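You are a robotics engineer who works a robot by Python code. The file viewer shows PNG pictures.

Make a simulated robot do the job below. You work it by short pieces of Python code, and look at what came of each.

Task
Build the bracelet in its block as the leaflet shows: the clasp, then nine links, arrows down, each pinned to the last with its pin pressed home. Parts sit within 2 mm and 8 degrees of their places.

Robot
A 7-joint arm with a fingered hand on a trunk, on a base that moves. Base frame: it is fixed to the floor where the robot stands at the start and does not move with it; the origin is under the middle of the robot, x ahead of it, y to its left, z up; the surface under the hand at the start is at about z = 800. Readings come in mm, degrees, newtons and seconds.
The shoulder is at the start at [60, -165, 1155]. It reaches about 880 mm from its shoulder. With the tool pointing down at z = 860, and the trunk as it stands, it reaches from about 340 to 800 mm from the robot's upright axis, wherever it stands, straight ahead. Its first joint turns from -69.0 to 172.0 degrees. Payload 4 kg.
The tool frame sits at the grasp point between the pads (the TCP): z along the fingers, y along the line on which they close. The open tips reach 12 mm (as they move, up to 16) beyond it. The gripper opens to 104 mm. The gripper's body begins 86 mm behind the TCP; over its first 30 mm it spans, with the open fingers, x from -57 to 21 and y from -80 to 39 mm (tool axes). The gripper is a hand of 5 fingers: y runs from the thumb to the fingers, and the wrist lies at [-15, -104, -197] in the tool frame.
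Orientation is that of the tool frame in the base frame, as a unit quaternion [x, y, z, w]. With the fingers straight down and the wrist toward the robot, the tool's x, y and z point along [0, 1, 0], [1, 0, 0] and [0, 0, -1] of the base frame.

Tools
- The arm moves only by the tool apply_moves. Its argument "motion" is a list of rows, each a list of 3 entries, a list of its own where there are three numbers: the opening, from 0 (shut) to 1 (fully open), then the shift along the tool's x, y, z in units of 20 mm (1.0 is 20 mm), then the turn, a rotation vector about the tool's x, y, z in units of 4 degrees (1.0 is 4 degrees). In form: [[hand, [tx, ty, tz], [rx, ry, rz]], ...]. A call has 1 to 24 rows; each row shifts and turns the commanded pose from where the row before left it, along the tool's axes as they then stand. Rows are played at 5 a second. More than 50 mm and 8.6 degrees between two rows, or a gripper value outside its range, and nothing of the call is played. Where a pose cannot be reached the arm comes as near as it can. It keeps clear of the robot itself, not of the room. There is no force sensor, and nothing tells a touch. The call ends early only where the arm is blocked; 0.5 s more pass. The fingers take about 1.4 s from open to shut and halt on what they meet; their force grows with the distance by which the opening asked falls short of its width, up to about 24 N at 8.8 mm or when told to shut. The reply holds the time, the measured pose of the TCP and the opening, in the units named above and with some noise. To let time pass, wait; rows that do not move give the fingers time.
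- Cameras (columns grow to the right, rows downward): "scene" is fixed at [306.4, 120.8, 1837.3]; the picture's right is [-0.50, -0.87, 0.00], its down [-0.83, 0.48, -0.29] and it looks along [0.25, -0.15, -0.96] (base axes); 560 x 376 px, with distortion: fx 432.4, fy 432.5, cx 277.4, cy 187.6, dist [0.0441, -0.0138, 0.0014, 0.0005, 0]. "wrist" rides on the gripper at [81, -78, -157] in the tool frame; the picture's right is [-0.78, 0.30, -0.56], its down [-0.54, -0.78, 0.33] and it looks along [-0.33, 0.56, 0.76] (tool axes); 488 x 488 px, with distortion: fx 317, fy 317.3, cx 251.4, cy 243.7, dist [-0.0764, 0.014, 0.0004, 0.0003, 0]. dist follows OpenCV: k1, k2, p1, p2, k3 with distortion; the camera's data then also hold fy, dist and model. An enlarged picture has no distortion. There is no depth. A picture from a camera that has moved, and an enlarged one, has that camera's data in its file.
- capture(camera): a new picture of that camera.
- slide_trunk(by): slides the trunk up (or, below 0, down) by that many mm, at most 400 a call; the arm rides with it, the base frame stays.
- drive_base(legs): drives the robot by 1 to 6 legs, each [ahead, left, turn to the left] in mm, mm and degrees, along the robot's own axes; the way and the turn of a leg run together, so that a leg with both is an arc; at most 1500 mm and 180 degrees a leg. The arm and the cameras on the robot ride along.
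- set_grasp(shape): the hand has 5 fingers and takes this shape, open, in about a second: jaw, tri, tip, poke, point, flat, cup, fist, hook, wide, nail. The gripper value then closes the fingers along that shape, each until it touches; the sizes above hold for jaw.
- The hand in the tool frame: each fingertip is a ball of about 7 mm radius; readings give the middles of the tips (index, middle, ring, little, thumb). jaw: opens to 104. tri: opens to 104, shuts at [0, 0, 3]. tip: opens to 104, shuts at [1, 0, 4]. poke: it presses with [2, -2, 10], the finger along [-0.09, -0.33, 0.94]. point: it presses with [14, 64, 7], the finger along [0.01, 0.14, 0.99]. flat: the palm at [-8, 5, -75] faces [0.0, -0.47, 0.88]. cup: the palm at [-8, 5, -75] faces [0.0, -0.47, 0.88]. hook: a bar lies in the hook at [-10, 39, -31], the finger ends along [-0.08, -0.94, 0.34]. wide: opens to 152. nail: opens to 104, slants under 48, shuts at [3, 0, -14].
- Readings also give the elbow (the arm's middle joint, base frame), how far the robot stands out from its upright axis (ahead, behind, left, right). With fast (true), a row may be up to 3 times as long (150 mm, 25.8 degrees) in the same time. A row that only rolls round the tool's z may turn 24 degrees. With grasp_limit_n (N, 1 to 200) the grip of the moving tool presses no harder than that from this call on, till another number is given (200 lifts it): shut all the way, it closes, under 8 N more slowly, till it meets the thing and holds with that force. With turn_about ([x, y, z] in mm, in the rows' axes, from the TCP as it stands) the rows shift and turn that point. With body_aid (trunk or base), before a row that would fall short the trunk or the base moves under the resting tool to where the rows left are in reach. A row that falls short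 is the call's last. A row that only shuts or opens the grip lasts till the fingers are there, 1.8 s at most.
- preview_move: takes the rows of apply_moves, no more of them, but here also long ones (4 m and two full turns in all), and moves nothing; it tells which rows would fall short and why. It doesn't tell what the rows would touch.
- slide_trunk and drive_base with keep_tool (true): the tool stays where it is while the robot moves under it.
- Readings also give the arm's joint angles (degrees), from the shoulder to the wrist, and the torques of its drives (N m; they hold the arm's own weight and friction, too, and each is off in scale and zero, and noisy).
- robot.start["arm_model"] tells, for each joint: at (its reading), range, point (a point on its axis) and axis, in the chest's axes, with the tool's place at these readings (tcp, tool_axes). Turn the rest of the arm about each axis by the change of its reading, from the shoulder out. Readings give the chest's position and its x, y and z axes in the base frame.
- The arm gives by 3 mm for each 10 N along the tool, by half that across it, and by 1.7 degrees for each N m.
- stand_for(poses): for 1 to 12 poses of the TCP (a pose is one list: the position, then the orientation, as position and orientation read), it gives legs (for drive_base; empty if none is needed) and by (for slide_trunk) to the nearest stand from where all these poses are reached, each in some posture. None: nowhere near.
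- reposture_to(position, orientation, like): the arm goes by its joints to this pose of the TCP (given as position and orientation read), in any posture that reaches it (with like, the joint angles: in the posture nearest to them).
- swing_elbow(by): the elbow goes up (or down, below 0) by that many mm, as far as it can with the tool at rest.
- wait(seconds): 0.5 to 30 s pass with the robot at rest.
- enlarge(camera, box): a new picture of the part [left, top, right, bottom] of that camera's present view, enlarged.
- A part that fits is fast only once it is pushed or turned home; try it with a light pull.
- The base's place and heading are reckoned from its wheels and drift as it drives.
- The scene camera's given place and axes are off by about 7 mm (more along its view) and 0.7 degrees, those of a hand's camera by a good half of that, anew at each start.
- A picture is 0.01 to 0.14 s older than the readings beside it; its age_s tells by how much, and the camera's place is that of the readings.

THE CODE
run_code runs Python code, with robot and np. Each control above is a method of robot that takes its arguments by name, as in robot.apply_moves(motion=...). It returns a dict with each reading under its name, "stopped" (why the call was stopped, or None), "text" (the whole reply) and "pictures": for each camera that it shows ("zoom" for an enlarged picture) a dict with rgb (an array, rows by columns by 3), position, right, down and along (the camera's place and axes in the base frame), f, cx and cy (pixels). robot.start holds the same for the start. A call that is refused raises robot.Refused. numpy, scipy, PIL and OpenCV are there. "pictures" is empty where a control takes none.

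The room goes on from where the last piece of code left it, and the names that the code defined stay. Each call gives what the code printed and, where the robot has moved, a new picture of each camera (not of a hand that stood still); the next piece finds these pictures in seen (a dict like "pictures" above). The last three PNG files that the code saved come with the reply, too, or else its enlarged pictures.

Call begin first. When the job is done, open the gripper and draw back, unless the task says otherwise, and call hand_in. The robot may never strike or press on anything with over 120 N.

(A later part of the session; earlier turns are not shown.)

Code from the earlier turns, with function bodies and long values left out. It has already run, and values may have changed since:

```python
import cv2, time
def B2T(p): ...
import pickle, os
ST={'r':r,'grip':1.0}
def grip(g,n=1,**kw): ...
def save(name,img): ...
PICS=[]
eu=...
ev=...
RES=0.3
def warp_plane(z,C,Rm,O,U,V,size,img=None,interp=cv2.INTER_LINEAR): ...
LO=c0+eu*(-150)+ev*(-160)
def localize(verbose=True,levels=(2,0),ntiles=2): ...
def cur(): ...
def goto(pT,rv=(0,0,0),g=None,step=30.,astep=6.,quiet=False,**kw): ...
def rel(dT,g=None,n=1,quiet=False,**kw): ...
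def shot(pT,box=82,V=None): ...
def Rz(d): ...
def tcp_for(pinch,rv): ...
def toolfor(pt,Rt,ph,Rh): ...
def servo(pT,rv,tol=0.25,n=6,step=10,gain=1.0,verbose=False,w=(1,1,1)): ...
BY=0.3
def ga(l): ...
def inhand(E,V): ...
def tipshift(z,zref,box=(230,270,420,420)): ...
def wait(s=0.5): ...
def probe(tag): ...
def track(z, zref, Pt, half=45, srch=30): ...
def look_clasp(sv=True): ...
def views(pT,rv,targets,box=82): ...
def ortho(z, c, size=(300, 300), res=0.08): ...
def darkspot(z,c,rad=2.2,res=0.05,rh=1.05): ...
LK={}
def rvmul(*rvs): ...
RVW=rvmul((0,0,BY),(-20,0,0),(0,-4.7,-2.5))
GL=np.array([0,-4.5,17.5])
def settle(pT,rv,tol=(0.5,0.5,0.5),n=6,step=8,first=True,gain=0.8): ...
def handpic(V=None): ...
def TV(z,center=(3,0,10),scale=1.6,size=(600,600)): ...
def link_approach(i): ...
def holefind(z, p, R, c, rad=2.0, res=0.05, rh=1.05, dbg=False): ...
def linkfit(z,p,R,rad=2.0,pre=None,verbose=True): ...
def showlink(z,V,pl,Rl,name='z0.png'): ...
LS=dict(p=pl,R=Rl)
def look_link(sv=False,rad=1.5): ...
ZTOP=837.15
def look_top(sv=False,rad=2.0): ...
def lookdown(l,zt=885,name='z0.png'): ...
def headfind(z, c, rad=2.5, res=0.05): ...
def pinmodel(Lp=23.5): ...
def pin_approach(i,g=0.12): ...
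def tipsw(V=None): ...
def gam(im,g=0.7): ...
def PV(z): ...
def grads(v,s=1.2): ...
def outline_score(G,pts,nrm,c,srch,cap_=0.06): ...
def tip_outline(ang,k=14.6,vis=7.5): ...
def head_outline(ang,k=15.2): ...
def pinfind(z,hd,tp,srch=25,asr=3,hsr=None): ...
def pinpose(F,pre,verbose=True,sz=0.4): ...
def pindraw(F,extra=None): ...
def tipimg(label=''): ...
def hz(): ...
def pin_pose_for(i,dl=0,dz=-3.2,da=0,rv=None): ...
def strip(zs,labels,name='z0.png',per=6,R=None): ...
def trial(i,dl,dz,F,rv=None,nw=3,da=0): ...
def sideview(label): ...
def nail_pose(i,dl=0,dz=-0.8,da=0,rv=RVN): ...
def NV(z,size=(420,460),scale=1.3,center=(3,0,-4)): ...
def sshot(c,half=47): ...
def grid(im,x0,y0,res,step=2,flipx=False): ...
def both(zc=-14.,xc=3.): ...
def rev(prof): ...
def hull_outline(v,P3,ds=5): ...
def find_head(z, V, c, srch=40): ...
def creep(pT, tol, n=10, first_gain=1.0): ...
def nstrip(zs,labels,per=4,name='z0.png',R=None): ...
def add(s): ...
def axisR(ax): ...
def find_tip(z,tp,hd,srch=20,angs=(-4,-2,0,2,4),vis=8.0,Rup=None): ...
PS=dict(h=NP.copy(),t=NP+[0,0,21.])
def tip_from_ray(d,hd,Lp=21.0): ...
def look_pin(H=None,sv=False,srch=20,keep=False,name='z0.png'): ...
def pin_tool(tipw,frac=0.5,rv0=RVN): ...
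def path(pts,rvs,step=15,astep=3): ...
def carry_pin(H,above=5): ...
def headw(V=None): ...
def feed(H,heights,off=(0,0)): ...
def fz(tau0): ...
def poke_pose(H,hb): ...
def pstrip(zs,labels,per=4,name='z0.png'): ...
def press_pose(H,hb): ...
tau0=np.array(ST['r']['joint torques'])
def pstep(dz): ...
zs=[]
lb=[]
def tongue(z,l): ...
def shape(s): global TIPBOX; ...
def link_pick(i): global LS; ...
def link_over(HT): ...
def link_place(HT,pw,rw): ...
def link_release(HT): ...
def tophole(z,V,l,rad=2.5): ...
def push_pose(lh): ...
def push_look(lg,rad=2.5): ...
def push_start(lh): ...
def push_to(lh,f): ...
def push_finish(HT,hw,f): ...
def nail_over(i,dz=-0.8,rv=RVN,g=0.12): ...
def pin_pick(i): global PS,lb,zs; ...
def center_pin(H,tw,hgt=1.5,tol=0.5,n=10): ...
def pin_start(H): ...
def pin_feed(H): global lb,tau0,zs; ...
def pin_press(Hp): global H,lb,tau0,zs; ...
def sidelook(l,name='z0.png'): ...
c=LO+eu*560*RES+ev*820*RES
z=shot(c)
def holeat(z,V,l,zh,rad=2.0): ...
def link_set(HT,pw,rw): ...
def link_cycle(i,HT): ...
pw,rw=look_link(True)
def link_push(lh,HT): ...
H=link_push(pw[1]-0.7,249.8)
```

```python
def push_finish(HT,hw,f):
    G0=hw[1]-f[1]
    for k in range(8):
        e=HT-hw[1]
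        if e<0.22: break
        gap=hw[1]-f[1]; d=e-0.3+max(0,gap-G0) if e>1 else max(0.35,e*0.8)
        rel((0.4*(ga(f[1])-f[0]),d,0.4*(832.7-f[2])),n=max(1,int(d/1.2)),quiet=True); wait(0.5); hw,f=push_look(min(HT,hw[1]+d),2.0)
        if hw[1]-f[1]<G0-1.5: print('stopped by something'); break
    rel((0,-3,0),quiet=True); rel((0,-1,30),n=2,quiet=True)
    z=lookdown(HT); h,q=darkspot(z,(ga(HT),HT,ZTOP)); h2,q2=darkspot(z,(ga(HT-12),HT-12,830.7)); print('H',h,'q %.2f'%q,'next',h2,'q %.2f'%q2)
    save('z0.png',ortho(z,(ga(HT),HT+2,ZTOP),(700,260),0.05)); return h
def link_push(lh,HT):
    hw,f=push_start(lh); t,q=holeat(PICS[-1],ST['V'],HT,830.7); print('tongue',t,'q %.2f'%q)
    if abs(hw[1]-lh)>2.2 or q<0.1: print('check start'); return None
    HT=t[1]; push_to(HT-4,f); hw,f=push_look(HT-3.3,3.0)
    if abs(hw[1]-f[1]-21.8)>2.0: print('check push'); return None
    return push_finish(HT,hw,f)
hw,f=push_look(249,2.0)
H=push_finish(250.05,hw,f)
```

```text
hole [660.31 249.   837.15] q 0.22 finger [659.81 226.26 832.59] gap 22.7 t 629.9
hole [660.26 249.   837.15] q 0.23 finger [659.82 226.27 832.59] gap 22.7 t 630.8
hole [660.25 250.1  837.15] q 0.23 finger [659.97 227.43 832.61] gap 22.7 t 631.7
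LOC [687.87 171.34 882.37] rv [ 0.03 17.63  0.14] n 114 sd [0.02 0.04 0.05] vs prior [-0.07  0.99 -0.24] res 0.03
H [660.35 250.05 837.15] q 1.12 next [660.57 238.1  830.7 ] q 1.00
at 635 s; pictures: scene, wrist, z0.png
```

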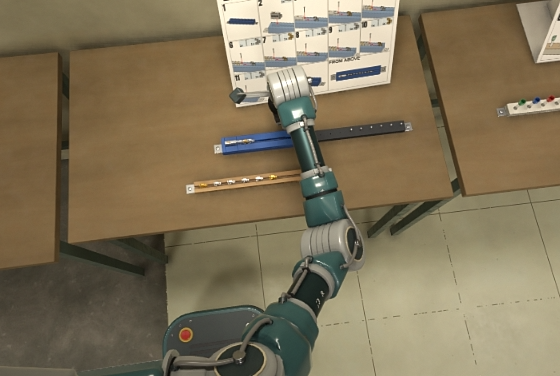

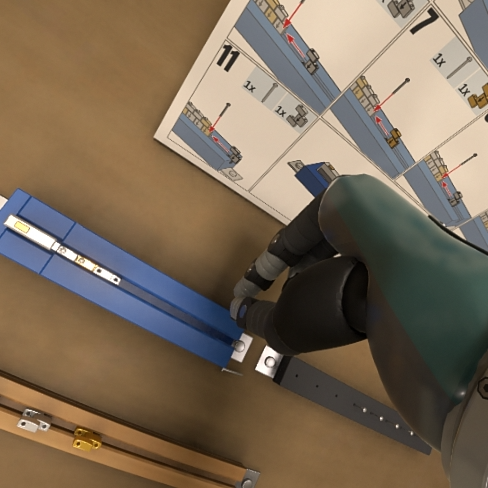

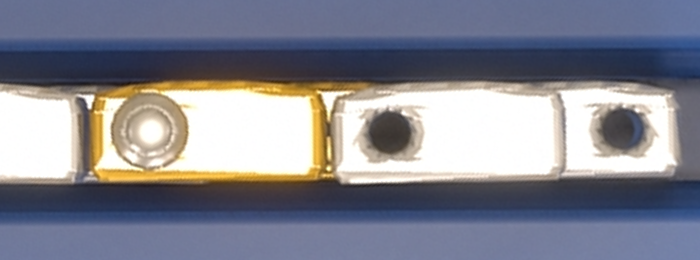

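```python
ok=pin_pick(3); os.replace('z0.png','z1.png')
if ok: print(pin_start(H))
```

```text
head off [0.13 0.13 0.  ] q 0.77
creep 1 err [ 0.54 -0.05 -0.22] n 114 t 644.1 w 12.8
   shut t645.9 w0.1 [3.8, 4.2, -13.6] [2.1, -10.9, -14.8]
   up5 t647.4 w0.1 [4.1, 2.3, -13.8] [1.4, -9.5, -16.4]
   up12 t649.1 w0.1 [4.1, 2.3, -13.8] [3.5, -9.1, -15.2]
tip [ 0.95 -1.    4.29] lean [ 0.74 -1.59] tool [ 1.82 -0.89 10.39] q 1.00 ang -4 w 0.1 t 649.1
tip [-2.07  0.37  6.3 ] lean [-0.79 -0.57] tool [ 1.74 -1.3  10.39] q 0.92 ang -2 w 0.1 t 654.3
tip [-0.03  0.3   2.66] lean [-0.91 -0.7 ] tool [ 1.7  -1.34 10.39] q 0.88 ang 0 w 0.1 t 655.4
tip [ 0.07 -0.11  1.23] lean [-0.79 -0.58] tool [ 1.74 -1.3  10.39] q 0.77 ang -2 w 0.1 t 656.5
tip [ 0.86 -1.11 -2.59] lean [ 0.97 -1.84] tool [ 1.3  -0.64 10.37] q 0.77 ang -4 w 0.1 t 657.6
True
at 658 s; pictures: scene, wrist, z1.png, z0.png
```

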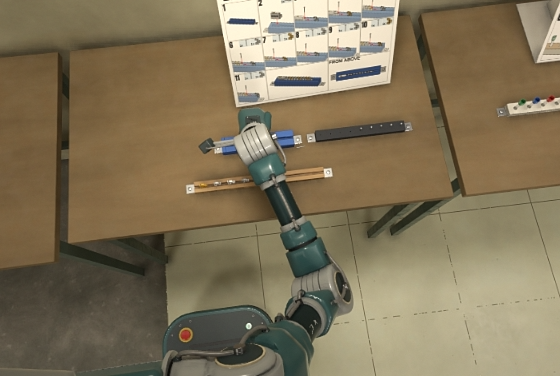

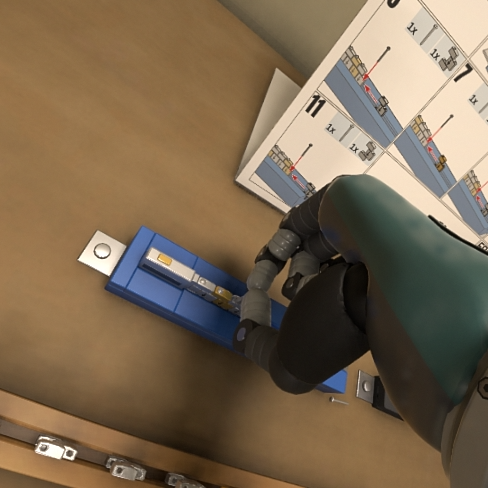

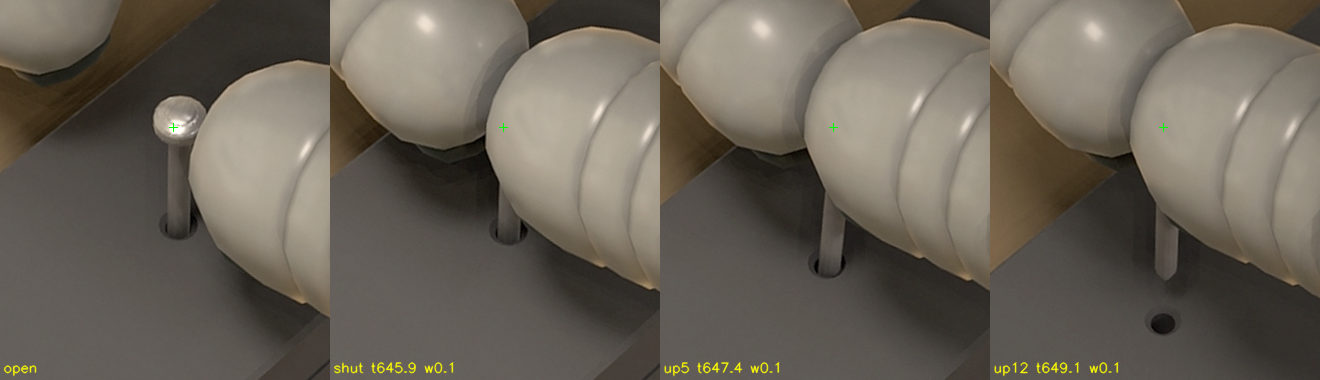

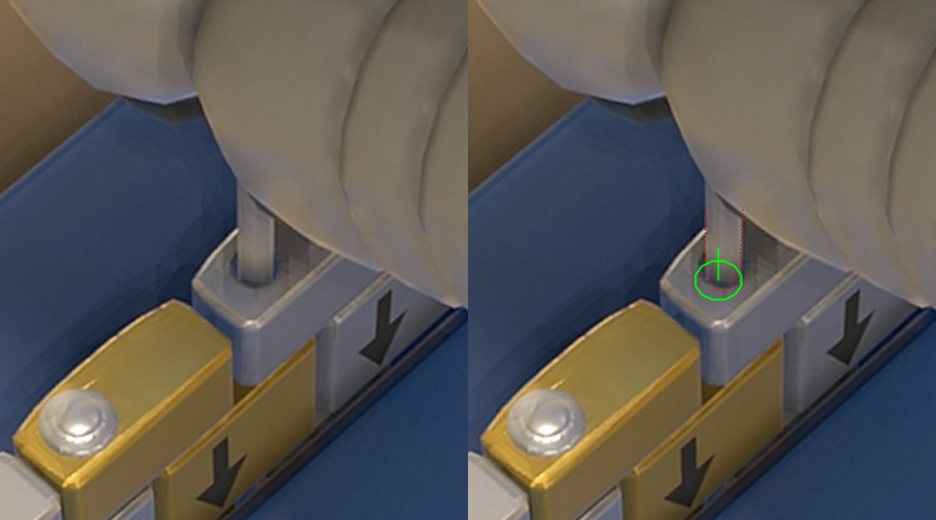

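```python
def pin_finish():
    hw,q=pin_feed(H); os.replace('z0.png','z1.png')
    if q>0.6 and np.hypot(*(hw-H)[:2])<1.8:
        pin_press(H+(hw-H)*[0.4,0.4,0]); return sidelook(H[1])
    print('check pin'); return None,None
zS,hn=pin_finish()
```

```text
head [-0.35  0.77 15.99] F 0.9
   head [ 1.41 -0.19 13.53] F 3.1
resists
head [-2.31  1.74  5.8 ] q 0.34
check pin
at 663 s; pictures: scene, wrist, z1.png
```

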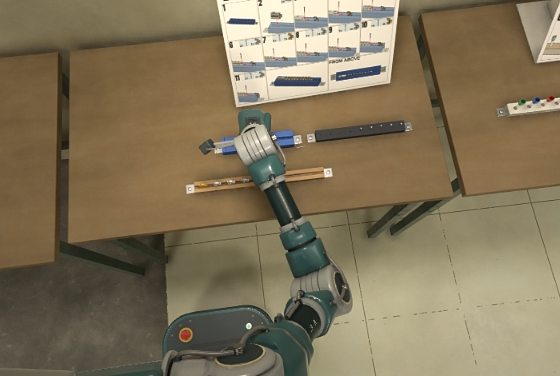

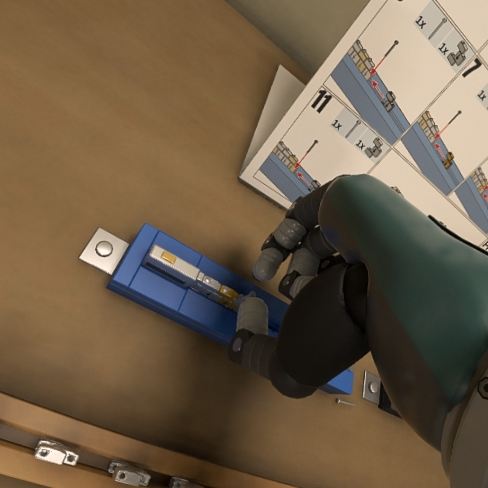

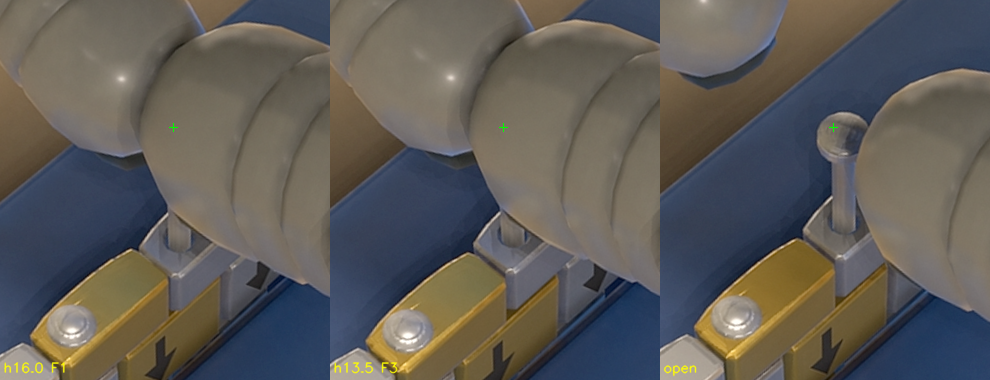

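```python
rel((0,0,30),n=3,quiet=True)
def sideim(z,l,top=853.,h=540):
    res=0.06; O=np.array([ga(l),l+22,top]); im=warp_plane(z,z['C'],z['Rc'],O,np.array([0,-res,0]),np.array([0,0,-res]),(700,h),interp=cv2.INTER_CUBIC).copy()
    for hh in range(0,16,2):
        y=int(round((top-ZTOP-hh)/res)); cv2.line(im,(int(27/res),y),(int(29/res),y),(255,0,0),1); cv2.putText(im,str(hh),(int(29.5/res),y+4),0,0.4,(255,0,0),1,cv2.LINE_AA)
    return im
zS,hn=sidelook(H[1]); save('z1.png',sideim(zS,H[1]))
z=lookdown(H[1],zt=890); save('z0.png',ortho(z,(ga(H[1]),H[1]+2,ZTOP),(700,260),0.05))
```

```text
next tongue [660.72 237.8  830.7 ] q 1.22
LOC [688.43 170.47 889.73] rv [-0.03 17.88 -0.08] n 155 sd [0.02 0.03 0.05] vs prior [-0.44  1.29  0.64] res 0.07
at 668 s; pictures: scene, wrist, z1.png, z0.png
```

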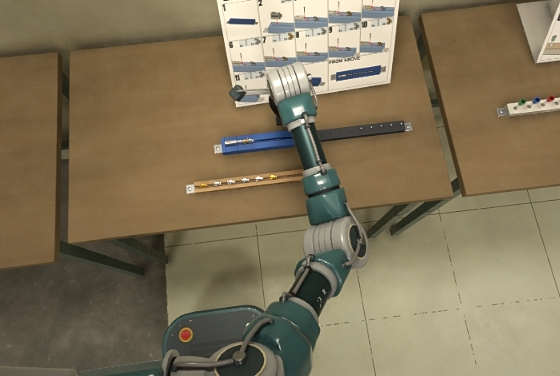

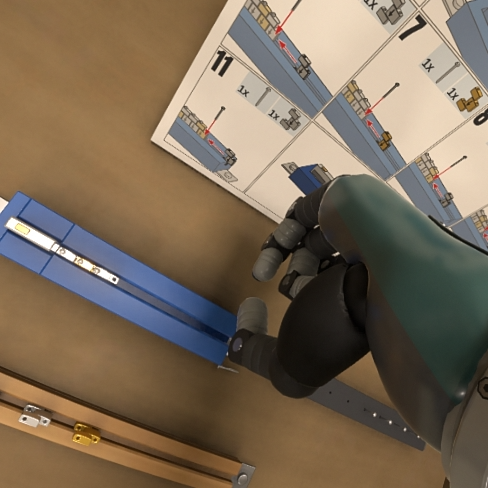

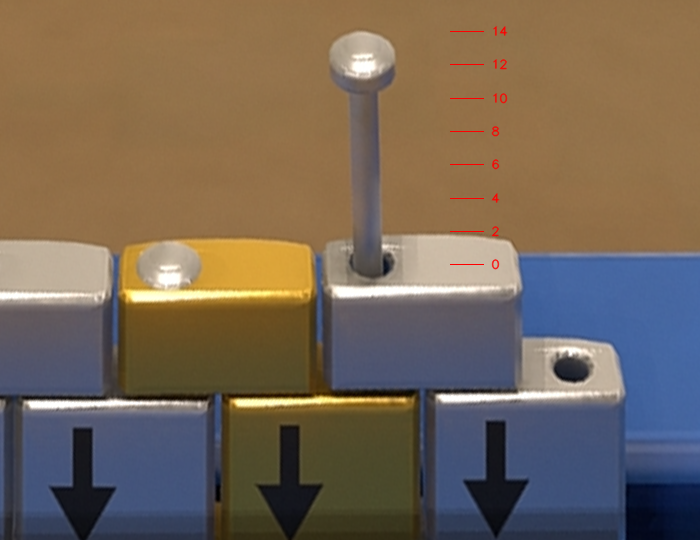

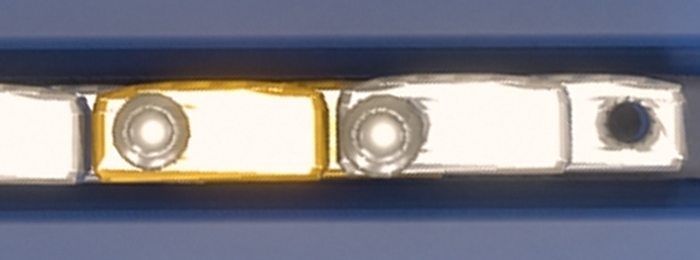

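```python
def pin_press(Hp,h0=5.8):
    global H,zs,lb,tau0
    H=np.array(Hp,float); p,R=cur(); zt=press_pose(H,h0+8.5)[2]
    if p[2]<zt: rel((0,0,zt-p[2]),n=3,quiet=True)
    grip(0.0,grasp_limit_n=5); wait(0.5)
    if np.linalg.norm((p-press_pose(H,0))[:2])>12: goto(press_pose(H,h0+14),(0,0,0),quiet=True,step=20); wait(0.5)
    localize(verbose=False)
    goto(press_pose(H,h0+4.7),(0,0,0),quiet=True,step=4); wait(0.5)
    creep(press_pose(H,h0+4.7),(0.7,0.6,1.2),n=5); tau0=np.array(ST['r']['joint torques']); zs=[];lb=[]
    hist=[]; e=np.array([0,0,h0+4.7])
    for k in range(14):
        dz=3 if e[2]>4 else 2.5 if e[2]>0.7 else 2
        V=ST['V']; e=press_pose(H,0)-V['p']; rel((0.3*e[0],0.3*e[1],-dz),n=2,quiet=True); wait(0.5); V=localize(verbose=False,ntiles=1); e=V['p']-press_pose(H,0); F=fz(tau0)
        hist.append('(%.1f %.1f h%.1f F%.0f)'%(*e,F))
        if ST['r']['stopped'] or F>14 or e[2]<-1.3 or (e[2]<-0.3 and F>8.5): break
    print(' '.join(hist))
    rel((0,0,12),n=4,quiet=True); rel((0,0,25),n=2,quiet=True)
pin_press([660.45,250.1,ZTOP],h0=11.5); zS,hn=sidelook(H[1])
```

```text
creep 0 err [-0.01  0.48 -0.51] n 146 t 673.5 w 0.0
(0.1 -0.1 h13.2 F1) (0.4 0.3 h10.6 F2) (-0.7 -0.3 h7.9 F3) (-0.3 -0.4 h6.2 F5) (0.5 0.2 h4.6 F7) (0.6 0.2 h0.9 F5) (0.1 0.3 h-0.9 F8) (0.2 0.2 h-1.4 F9)
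next tongue [660.62 238.6  830.7 ] q 1.18
at 687 s; pictures: scene, wrist, z0.png
```

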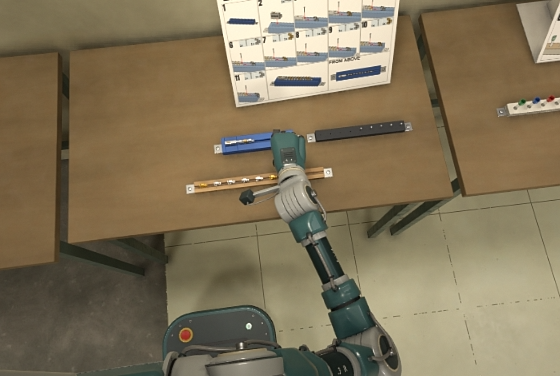

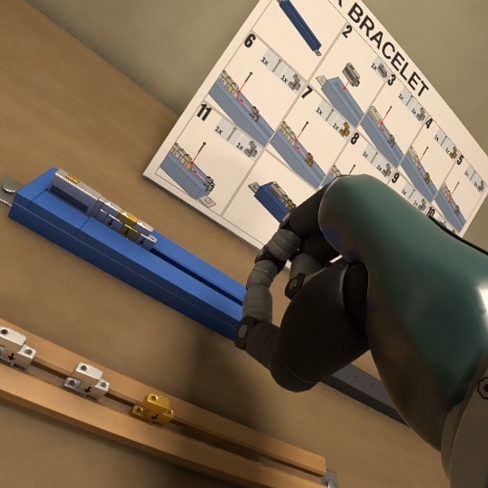

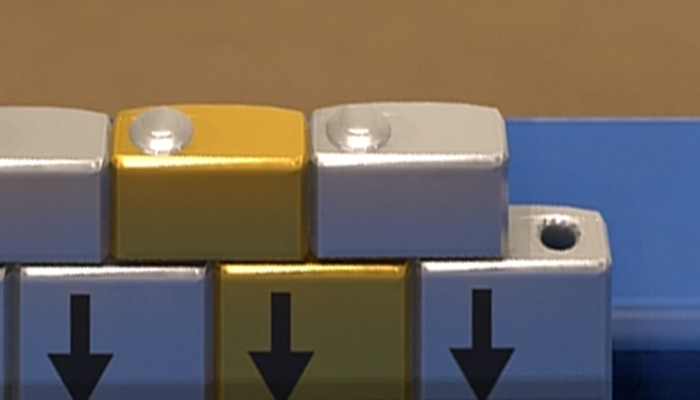

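```python
def link_pick(i,F=3):
    global LS
    shape('tip'); grip(0.16,grasp_limit_n=6)
    o=LK[i]['h']-[0,0,22.1]; tg=tcp_for(o+GL+[0,0,-0.7],RVW)
    goto(tg+[0,0,48],RVW,quiet=True); goto(tg+[0,0,16],RVW,step=15,quiet=True); wait(0.5); localize(verbose=False)
    goto(tg,RVW,step=8,quiet=True); wait(0.5); V=creep(tg,(0.6,0.8,0.7),n=5)
    z=handpic(V); ST['pre']=dict(z=z,p=V['R'].T@(o-V['p']),R=V['R'].T@Rz(BY))
    p_,R_=linkfit(z,ST['pre']['p'],ST['pre']['R'],verbose=False)
    if np.linalg.norm(p_-ST['pre']['p'])>1.0: print('link not where expected'); showlink(z,V,p_,R_); return False
    grip(0.10); grip(0.0,grasp_limit_n=F); wait(0.5)
    rel((0,0,9),n=3,quiet=True); wait(0.5); V=localize(verbose=False); z=handpic(V); p_,R_=linkfit(z,ST['pre']['p'],ST['pre']['R'],rad=2.6)
    LS=dict(p=p_,R=R_); showlink(z,V,p_,R_)
    return (V['p']+V['R']@p_)[2]>812
def link_set(HT,pw,rw):
    l0=HT-9.7
    if np.abs(rw[:2]).max()>1.5:
        pT,rv=toolfor((ga(l0),l0,827),Rz(BY),LS['p'],LS['R']); goto(pT,rv,quiet=True); wait(0.5); pw,rw=look_link()
    for zz in (824.8,819.5,815.5):
        rel(np.array([ga(l0),l0,zz])-pw,n=2,quiet=True); wait(0.5); pw,rw=look_link(True)
        if zz>824 and abs(pw[0]-ga(pw[1]))>0.9:
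            rel((np.array([ga(l0),l0,zz])-pw)*0.8,quiet=True); wait(0.5); pw,rw=look_link(True)
        if np.abs(rw[:2]).max()>7 or abs(pw[2]-zz)>1.5: print('check'); return None
    grip(0.15,grasp_limit_n=6); rel((0,0,26),n=3,quiet=True); return pw[1]
def link_cycle(i,HT):
    if not link_pick(i): return None
    pw,rw=link_over(HT); lh=link_set(HT,pw,rw)
    if lh is None: return None
    return link_push(lh,HT)
H=link_cycle(4,hn[1])
```

```text
creep 1 err [ 0.14 -0.04  0.05] n 448 t 696.5 w 17.0
 linkfit shift [-0.01  0.09 -0.05] rot [ 0.84 -0.02  0.  ] q [0.206, 0.199]
link [560.7  239.18 814.56] rot [ 0.83 -0.02  0.31]
link [660.25 228.44 832.17] da -0.36 rot [ 0.39  0.11 -0.  ] slip [ 0.2   0.26 -0.14] w 0.0 t 703.0
link [660.72 228.93 824.  ] da 0.11 rot [ 0.33  0.08 -0.  ] slip [ 0.2   0.25 -0.14] w 0.0 t 704.3
link [660.77 227.99 818.95] da 0.15 rot [ 0.27  0.07 -0.01] slip [ 0.2   0.25 -0.13] w 0.0 t 705.6
link [660.33 229.47 815.91] da -0.28 rot [-0.06 -1.28  0.2 ] slip [-0.93  0.15 -0.21] w 0.0 t 707.0
hole [660.51 228.97 837.15] q 0.23 finger [660.82 203.94 833.06] gap 25.0 t 714.5
tongue [660.81 238.65 830.7 ] q 0.23
hole [660.49 233.9  837.15] q 0.22 finger [661.1  213.01 832.94] gap 20.9 t 716.5
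hole [659.91 238.75 837.15] q 0.23 finger [660.49 217.9  832.97] gap 20.8 t 717.9
LOC [688.99 160.33 885.57] rv [ 0.11 17.67  0.17] n 137 sd [0.02 0.03 0.05] vs prior [ 0.47  1.   -0.01] res 0.03
H [660.51 238.7  837.15] q 1.08 next [660.53 226.7  830.7 ] q 0.98
at 721 s; pictures: scene, wrist, z0.png
```

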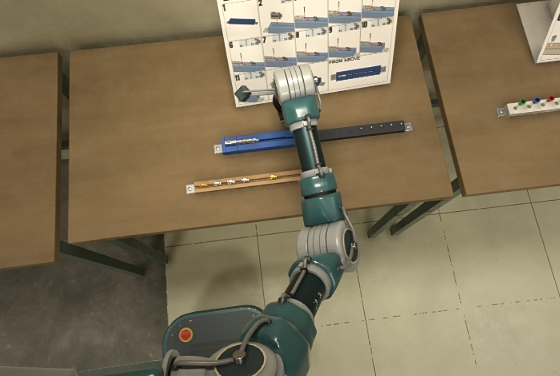

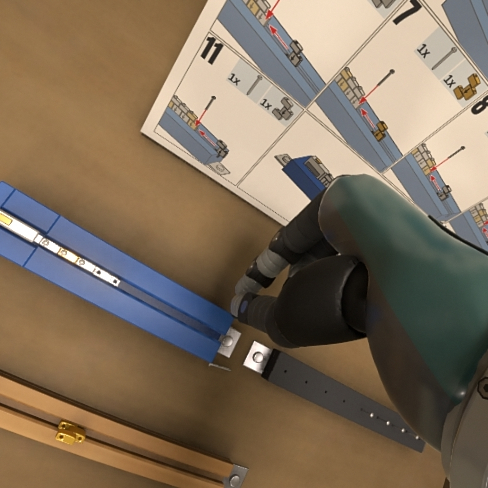

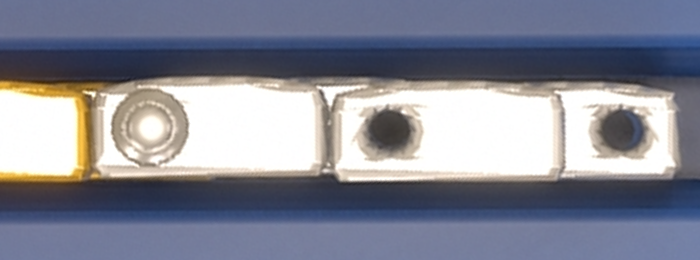

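```python
ok=pin_pick(4)
if ok: print(pin_start(H))
```

```text
head off [0.09 0.08 0.  ] q 0.97
creep 0 err [ 0.3  -0.25  0.07] n 94 t 729.5 w 13.0
   shut t731.3 w0.0 [4.5, 4.8, -14.0] [1.7, -10.6, -16.2]
   up5 t732.7 w0.0 [4.0, 2.8, -15.1] [1.6, -8.8, -14.5]
   up12 t734.2 w0.0 [4.0, 2.8, -15.1] [1.6, -8.8, -14.5]
tip [-1.17  0.95  3.69] lean [-2.49  2.12] tool [ 3.09 -2.12 10.36] q 0.97 ang 4 w 0.0 t 734.2
tip [-1.32  0.8   6.69] lean [-2.43  1.31] tool [ 3.23 -2.45 10.34] q 0.92 ang 2 w 0.0 t 739.7
tip [-0.32 -0.36  1.98] lean [-2.36  0.74] tool [ 3.02 -2.43 10.35] q 0.84 ang 4 w 0.0 t 740.7
tip [ 0.76 -0.45 -2.53] lean [ 0.23 -1.06] tool [ 2.37 -1.47 10.4 ] q 0.76 ang 0 w 0.0 t 741.8
True
at 742 s; pictures: scene, wrist, z0.png
```

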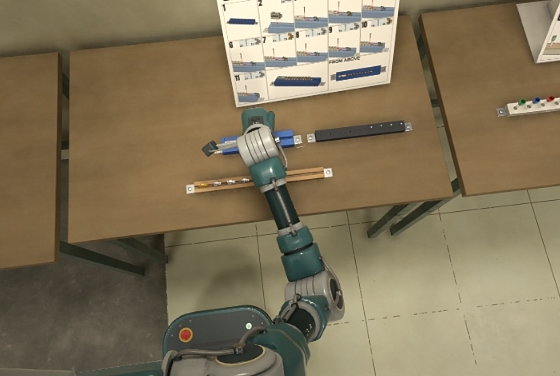

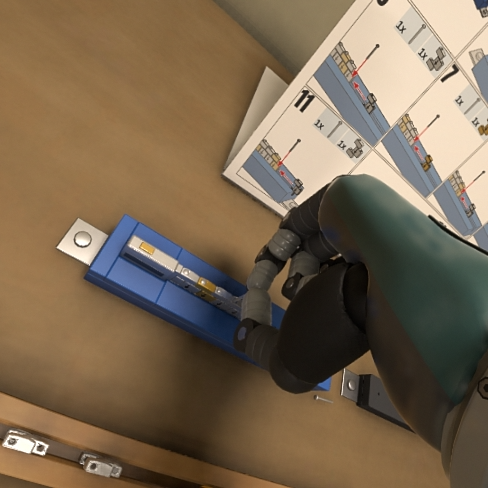

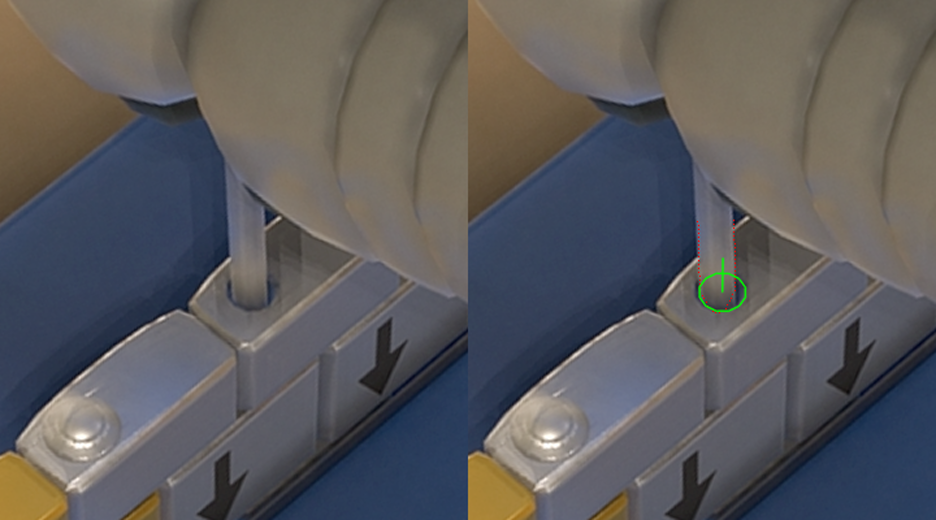

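```python
def pin_feed(H):
    global zs,lb,tau0
    zs=[];lb=[]; tau0=np.array(ST['r']['joint torques']); hist=[]
    for hh in (15.5,11.5,8.0,5.5):
        e=H+[0.0,-0.1,hh]-headw(); rel((e[0]*0.6,e[1]*0.6,max(e[2],-4.5)),n=max(1,int(abs(e[2])/1.7)),quiet=True); wait(0.5); V=localize(verbose=False)
        h=headw()-H; F=fz(tau0); zs.append(hz()); lb.append('h%.1f F%.0f'%(h[2],F)); hist.append('(%.1f %.1f h%.1f F%.0f)'%(*h,F))
        if h[2]-hh>2.8 or F>7: print('resists'); break
    print(' '.join(hist))
    rel((0,0,1.0),quiet=True); wait(0.5); grip(0.12); wait(0.5); V=localize(verbose=False); z=handpic(V); zs.append(z); lb.append('open')
    h0=h[2]-1.2; hw,q=find_head(z,V,H+[0,0,h0]); d=hw-V['C']; s=((H-V['C'])[:2]@d[:2])/(d[:2]@d[:2]); ha=V['C']+s*d
    print('head',hw-H,'on axis',ha-H,'q %.2f'%q); nstrip(zs[-3:],lb[-3:],name='z1.png'); return ha,q
def pin_finish():
    hw,q=pin_feed(H)
    if q>0.6 and np.hypot(*(hw-H)[:2])<1.3 and 3<hw[2]-H[2]<13:
        pin_press(H+(hw-H)*[0.5,0.5,0],h0=max(5.8,hw[2]-H[2])); return sidelook(H[1])
    print('check pin'); return None,None
zS,hn=pin_finish()
```

```text
(0.6 -0.9 h16.0 F1) (-0.0 -0.3 h11.9 F2) (0.2 -0.5 h8.1 F3) (-0.1 -0.6 h6.7 F6)
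head [ 0.14 -0.4   5.49] on axis [-0.13 -0.13  5.98] q 0.87
creep 3 err [0.18 0.03 0.25] n 113 t 756.5 w 0.1
(-0.7 0.6 h8.0 F-0) (0.3 -0.7 h6.9 F3) (0.2 -0.4 h5.9 F6) (0.5 0.3 h2.6 F5) (0.6 0.3 h0.9 F5) (0.5 0.0 h-0.8 F7) (0.6 0.2 h-1.2 F10)
next tongue [660.23 226.49 830.7 ] q 1.18
at 770 s; pictures: scene, wrist, z1.png, z0.png
```

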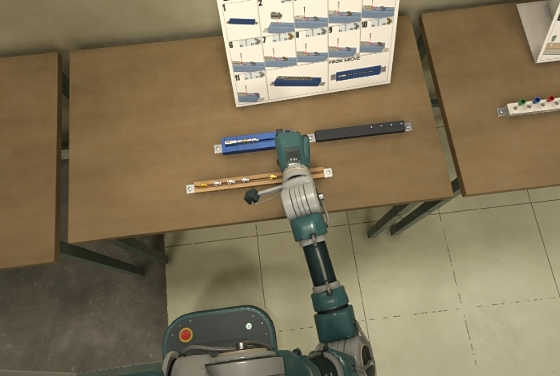

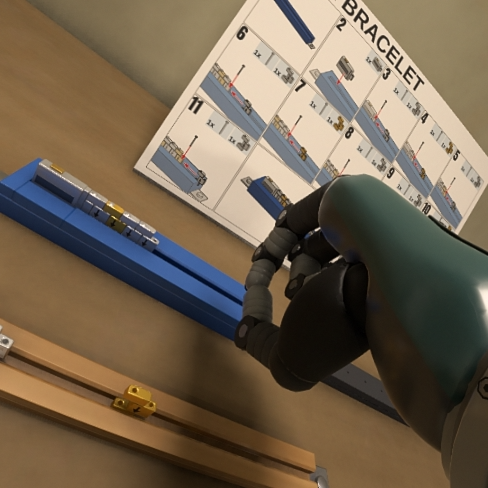

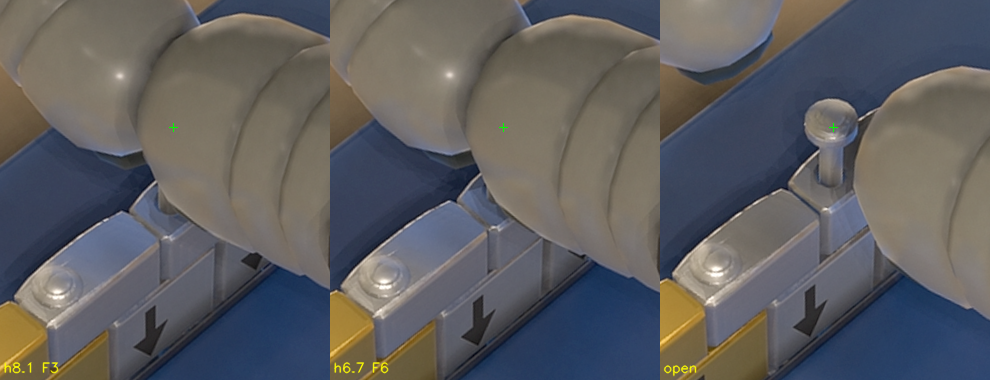

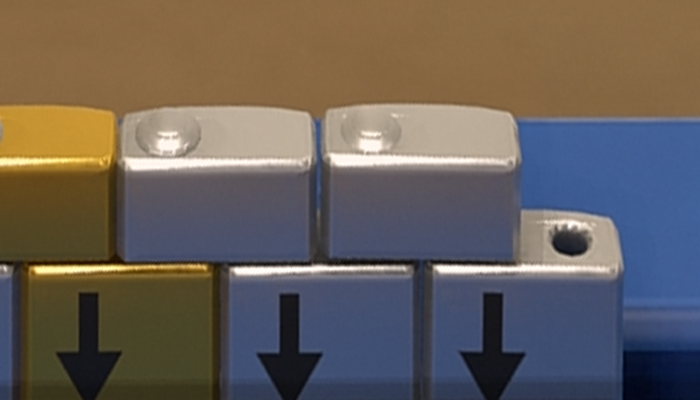

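```python
print(B2T(ST['r']['elbow']),ST['r']['joint angles'])
H=link_cycle(3,hn[1])
```

```text
[125.21 113.23 977.6 ] [-6.8, 29.1, -0.9, 106.3, 15.4, -36.1, 15.0]
creep 1 err [0.16 0.13 0.33] n 268 t 779.9 w 14.6
 linkfit shift [ 0.28 -0.11  0.12] rot [ 1.1   1.14 -0.05] q [0.206, 0.201]
link [560.49 204.76 814.7 ] rot [1.08 1.13 0.26]
link [660.8  217.49 832.12] da 0.13 rot [0.41 0.08 0.3 ] slip [ 0.26 -0.09  0.11] w 0.0 t 786.1
link [660.11 215.61 824.6 ] da -0.57 rot [0.12 0.87 0.34] slip [-0.   -0.32  0.23] w 0.0 t 787.2
link [660.59 216.4  819.11] da -0.09 rot [0.54 0.61 0.34] slip [ 0.02 -0.32  0.24] w 0.0 t 788.6
link [660.46 216.47 815.38] da -0.22 rot [-0.55  1.45  0.33] slip [ 0.06 -0.41  0.29] w 0.0 t 789.7
hole [660.53 216.52 837.15] q 0.22 finger [661.86 189.62 833.07] gap 26.9 t 796.7
tongue [660.53 226.54 830.7 ] q 0.22
hole [660.89 223.19 837.15] q 0.22 finger [660.4  201.98 833.05] gap 21.2 t 798.9
hole [660.73 225.99 837.15] q 0.22 finger [660.15 204.81 833.02] gap 21.2 t 800.1
hole [660.88 226.68 837.15] q 0.22 finger [660.97 205.47 833.04] gap 21.2 t 801.1
LOC [686.92 150.   884.92] rv [-0.25 17.96  0.47] n 116 sd [0.02 0.04 0.06] vs prior [-0.13  0.39 -0.22] res 0.03
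H [660.83 226.64 837.15] q 1.00 next [660.79 214.64 830.7 ] q 1.02
at 804 s; pictures: scene, wrist, z0.png
```

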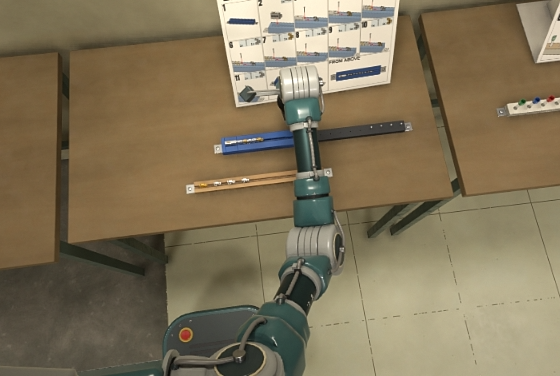

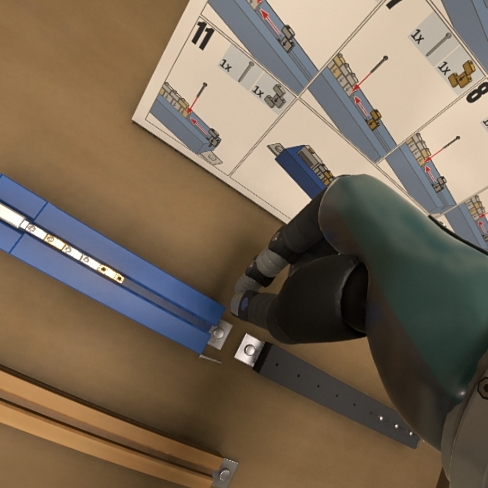

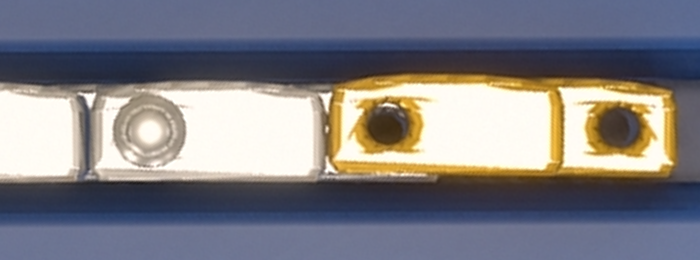

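```python
ok=pin_pick(5)
if ok: print(pin_start(H))
```

```text
head off [0.03 0.14 0.  ] q 0.93
creep 11 err [ 0.34 -0.64  0.05] n 90 t 823.3 w 13.2
   shut t825.1 w0.0 [3.4, 3.0, -14.0] [2.3, -9.9, -16.0]
   up5 t826.6 w0.0 [3.8, 2.6, -13.7] [2.2, -8.9, -15.0]
   up12 t828.2 w0.0 [3.8, 2.6, -13.7] [2.2, -8.9, -15.0]
tip [-0.05  0.01  3.88] lean [ 0.34 -0.83] tool [ 1.98 -1.06 10.4 ] q 0.95 ang 4 w 0.0 t 828.2
tip [-0.8  -0.    7.64] lean [-0.72  0.19] tool [ 2.1  -1.28 10.4 ] q 0.96 ang 0 w 0.0 t 834.1
tip [-0.72  0.16  1.84] lean [-1.03  0.21] tool [ 2.11 -1.39 10.4 ] q 0.92 ang 4 w 0.0 t 835.2
tip [-0.63  0.04  1.92] lean [-0.99 -0.08] tool [ 2.   -1.37 10.4 ] q 0.94 ang 4 w 0.0 t 836.0
tip [0.72 0.07 1.34] lean [-0.53 -0.54] tool [ 1.84 -1.2  10.39] q 0.92 ang 4 w 0.0 t 837.0
tip [0.8  0.26 1.41] lean [-0.55 -0.25] tool [ 1.94 -1.21 10.4 ] q 0.91 ang 4 w 0.0 t 837.7
tip [0.67 0.23 1.37] lean [-0.84 -0.23] tool [ 1.95 -1.32 10.4 ] q 0.92 ang 4 w 0.0 t 838.5
tip [-0.24  0.84  0.77] lean [-0.71 -0.11] tool [ 2.   -1.27 10.4 ] q 0.95 ang 2 w 0.0 t 840.0
tip [ 0.79 -0.11  1.07] lean [-0.55 -0.26] tool [ 1.94 -1.21 10.4 ] q 0.94 ang 2 w 0.0 t 841.0
tip [ 0.61 -0.02  1.  ] lean [-0.86  0.04] tool [ 2.05 -1.33 10.4 ] q 0.95 ang 2 w 0.0 t 841.7
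tip [0.63 0.02 1.03] lean [-0.86  0.05] tool [ 2.05 -1.33 10.4 ] q 0.95 ang 4 w 0.0 t 842.5
tip [-0.52 -0.37  0.47] lean [-1.   -0.08] tool [ 2.   -1.37 10.4 ] q 0.96 ang 4 w 0.0 t 843.7
False
at 844 s; pictures: scene, wrist, z0.png
```

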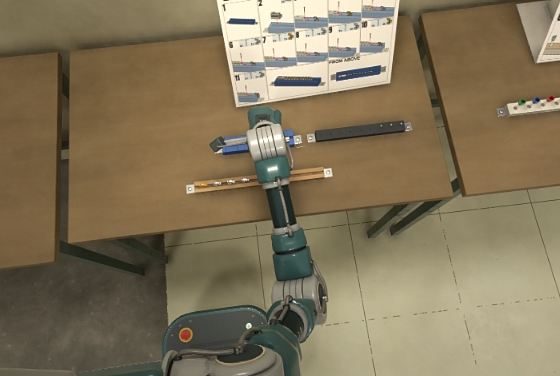

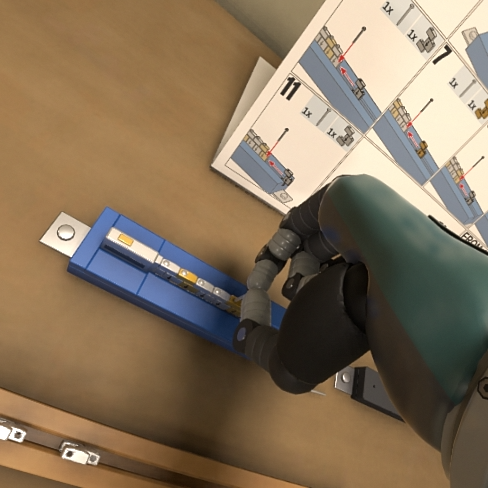

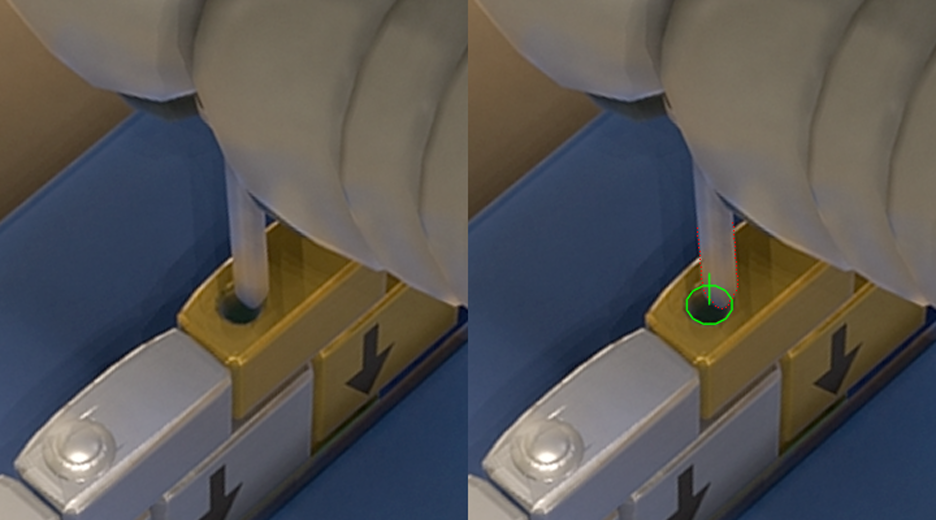

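```python
rel((0.2,0.2,-2.6),n=2,quiet=True); wait(0.5); tw,lean=look_pin(H,True,keep=True)
```

```text
tip [-0.11  0.02 -1.16] lean [-0.   -0.31] tool [ 1.93 -1.01 10.4 ] q 0.79 ang 0 w 0.0 t 844.8
at 845 s; pictures: scene, wrist, z0.png
```

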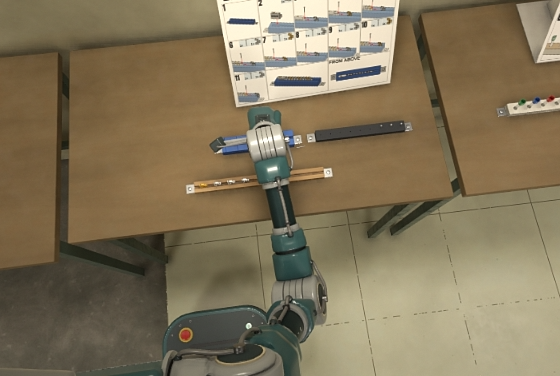

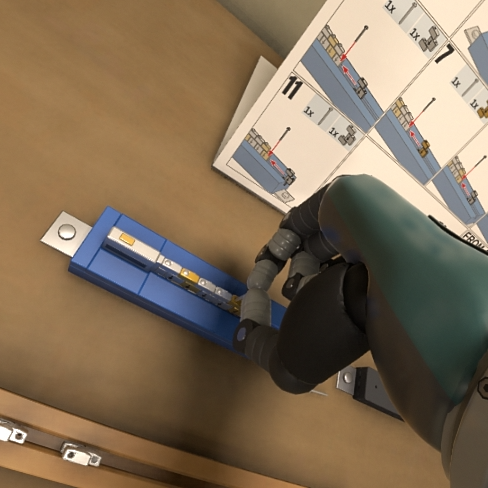

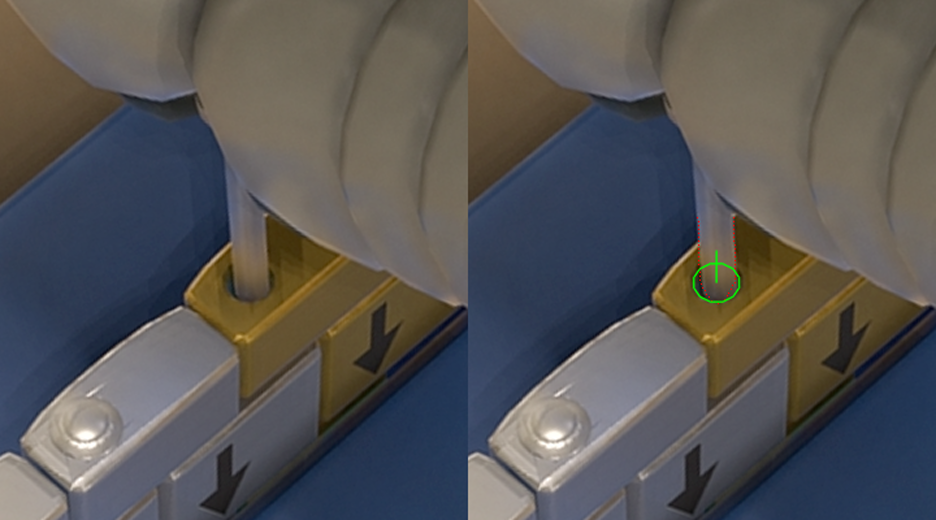

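```python
def center_pin(H,tw,hgt=1.5,tol=0.5,n=12):
    for i in range(n):
        e=H+[0,0,hgt]-tw
        if np.hypot(*e[:2])<(tol if i<3 else 0.7) and abs(e[2])<1.1: return tw,True
        rel(e*(0.95 if np.abs(e).max()>1.3 else 0.5),quiet=True); wait(0.5); tw,lean=look_pin(H,True)
        if PS['F']['q']<0.45: return tw,False
    return tw,False
zS,hn=pin_finish()
```

```text
(-0.1 -1.0 h15.8 F1) (0.2 -0.5 h10.9 F2) (0.4 -0.5 h8.4 F3) (0.0 -0.1 h7.3 F4)
head [ 0.06 -0.15  6.14] on axis [-0.04 -0.04  6.34] q 0.81
creep 0 err [-0.13  0.55 -0.04] n 118 t 856.5 w 0.1
(-0.3 0.4 h7.9 F1) (0.1 0.1 h7.5 F4) (0.4 0.1 h6.0 F7) (0.0 -0.1 h2.4 F6) (0.0 0.3 h0.2 F7) (0.4 0.1 h-0.4 F10)
next tongue [660.69 214.27 830.7 ] q 1.15
at 867 s; pictures: scene, wrist, z1.png, z0.png
```

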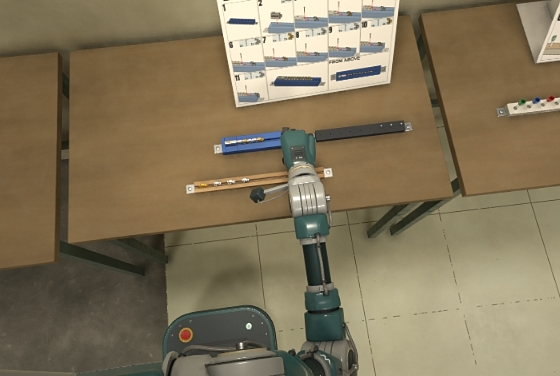

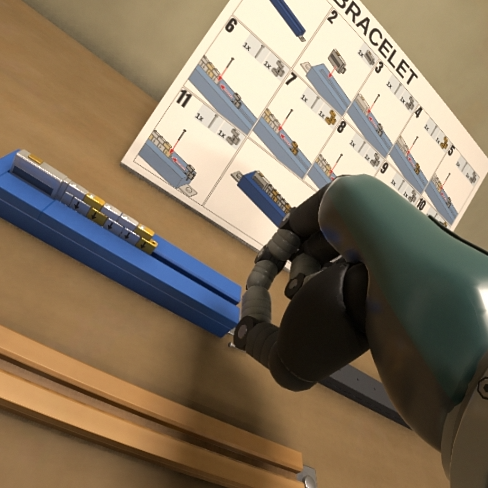

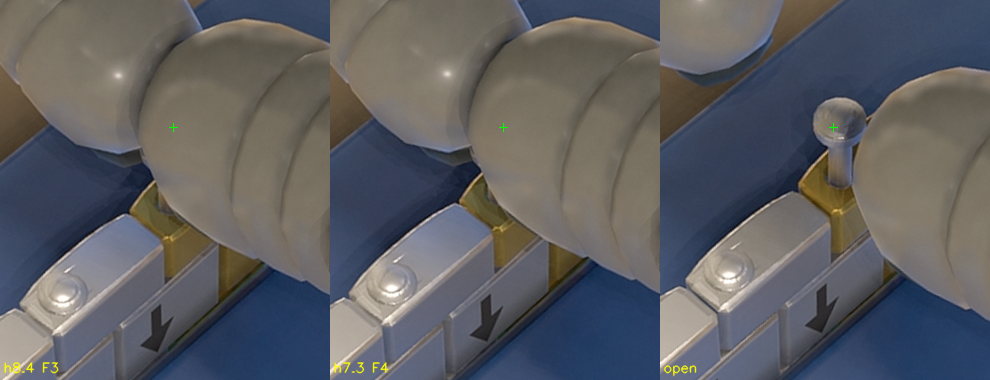

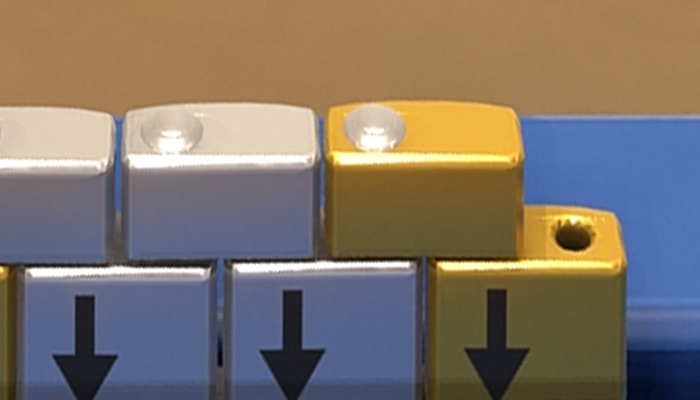

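```python
H=link_cycle(5,hn[1]); print(ST['r']['joint angles'])
```

```text
creep 2 err [0.26 0.44 0.41] n 198 t 877.4 w 15.4
 linkfit shift [ 1.21  0.31 -0.05] rot [ 1.02  0.48 -0.21] q [0.187, 0.199]
link [561.56 274.75 814.48] rot [1.01 0.48 0.09]
link [659.79 205.24 831.05] da -0.95 rot [0.43 0.07 0.12] slip [ 1.23  0.35 -0.08] w 8.4 t 884.3
link [662.98 205.27 824.56] da 2.24 rot [ 0.86 -4.36  0.16] slip [ 1.31  0.68 -0.29] w 7.2 t 885.7
link [660.83 204.76 824.69] da 0.09 rot [ 0.99 -4.3   0.16] slip [ 1.31  0.69 -0.29] w 7.2 t 886.6
link [660.85 204.03 819.82] da 0.11 rot [ 1.1  -4.09  0.16] slip [ 1.29  0.69 -0.3 ] w 7.2 t 888.0
link [660.11 204.05 815.63] da -0.64 rot [ 0.37 -0.87  0.1 ] slip [ 1.37  0.42 -0.1 ] w 5.8 t 889.3
hole [660.65 203.75 837.15] q 0.23 finger [660.19 179.31 832.92] gap 24.4 t 896.7
tongue [660.94 214.22 830.7 ] q 0.23
hole [660.41 211.17 837.15] q 0.22 finger [660.24 188.84 832.9 ] gap 22.3 t 898.8
hole [660.4  213.32 837.15] q 0.23 finger [660.49 191.07 832.87] gap 22.2 t 899.9
hole [660.44 214.39 837.15] q 0.23 finger [660.62 192.15 832.86] gap 22.2 t 900.9
LOC [688.28 134.98 883.61] rv [ 0.04 18.05  0.05] n 115 sd [0.02 0.04 0.06] vs prior [-0.14  1.33  0.1 ] res 0.07
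H [660.54 214.32 837.15] q 0.96 next [660.55 202.37 830.7 ] q 0.97
[35.4, 23.6, -4.5, 72.1, 23.8, -88.1, -2.8]
at 904 s; pictures: scene, wrist, z0.png
```

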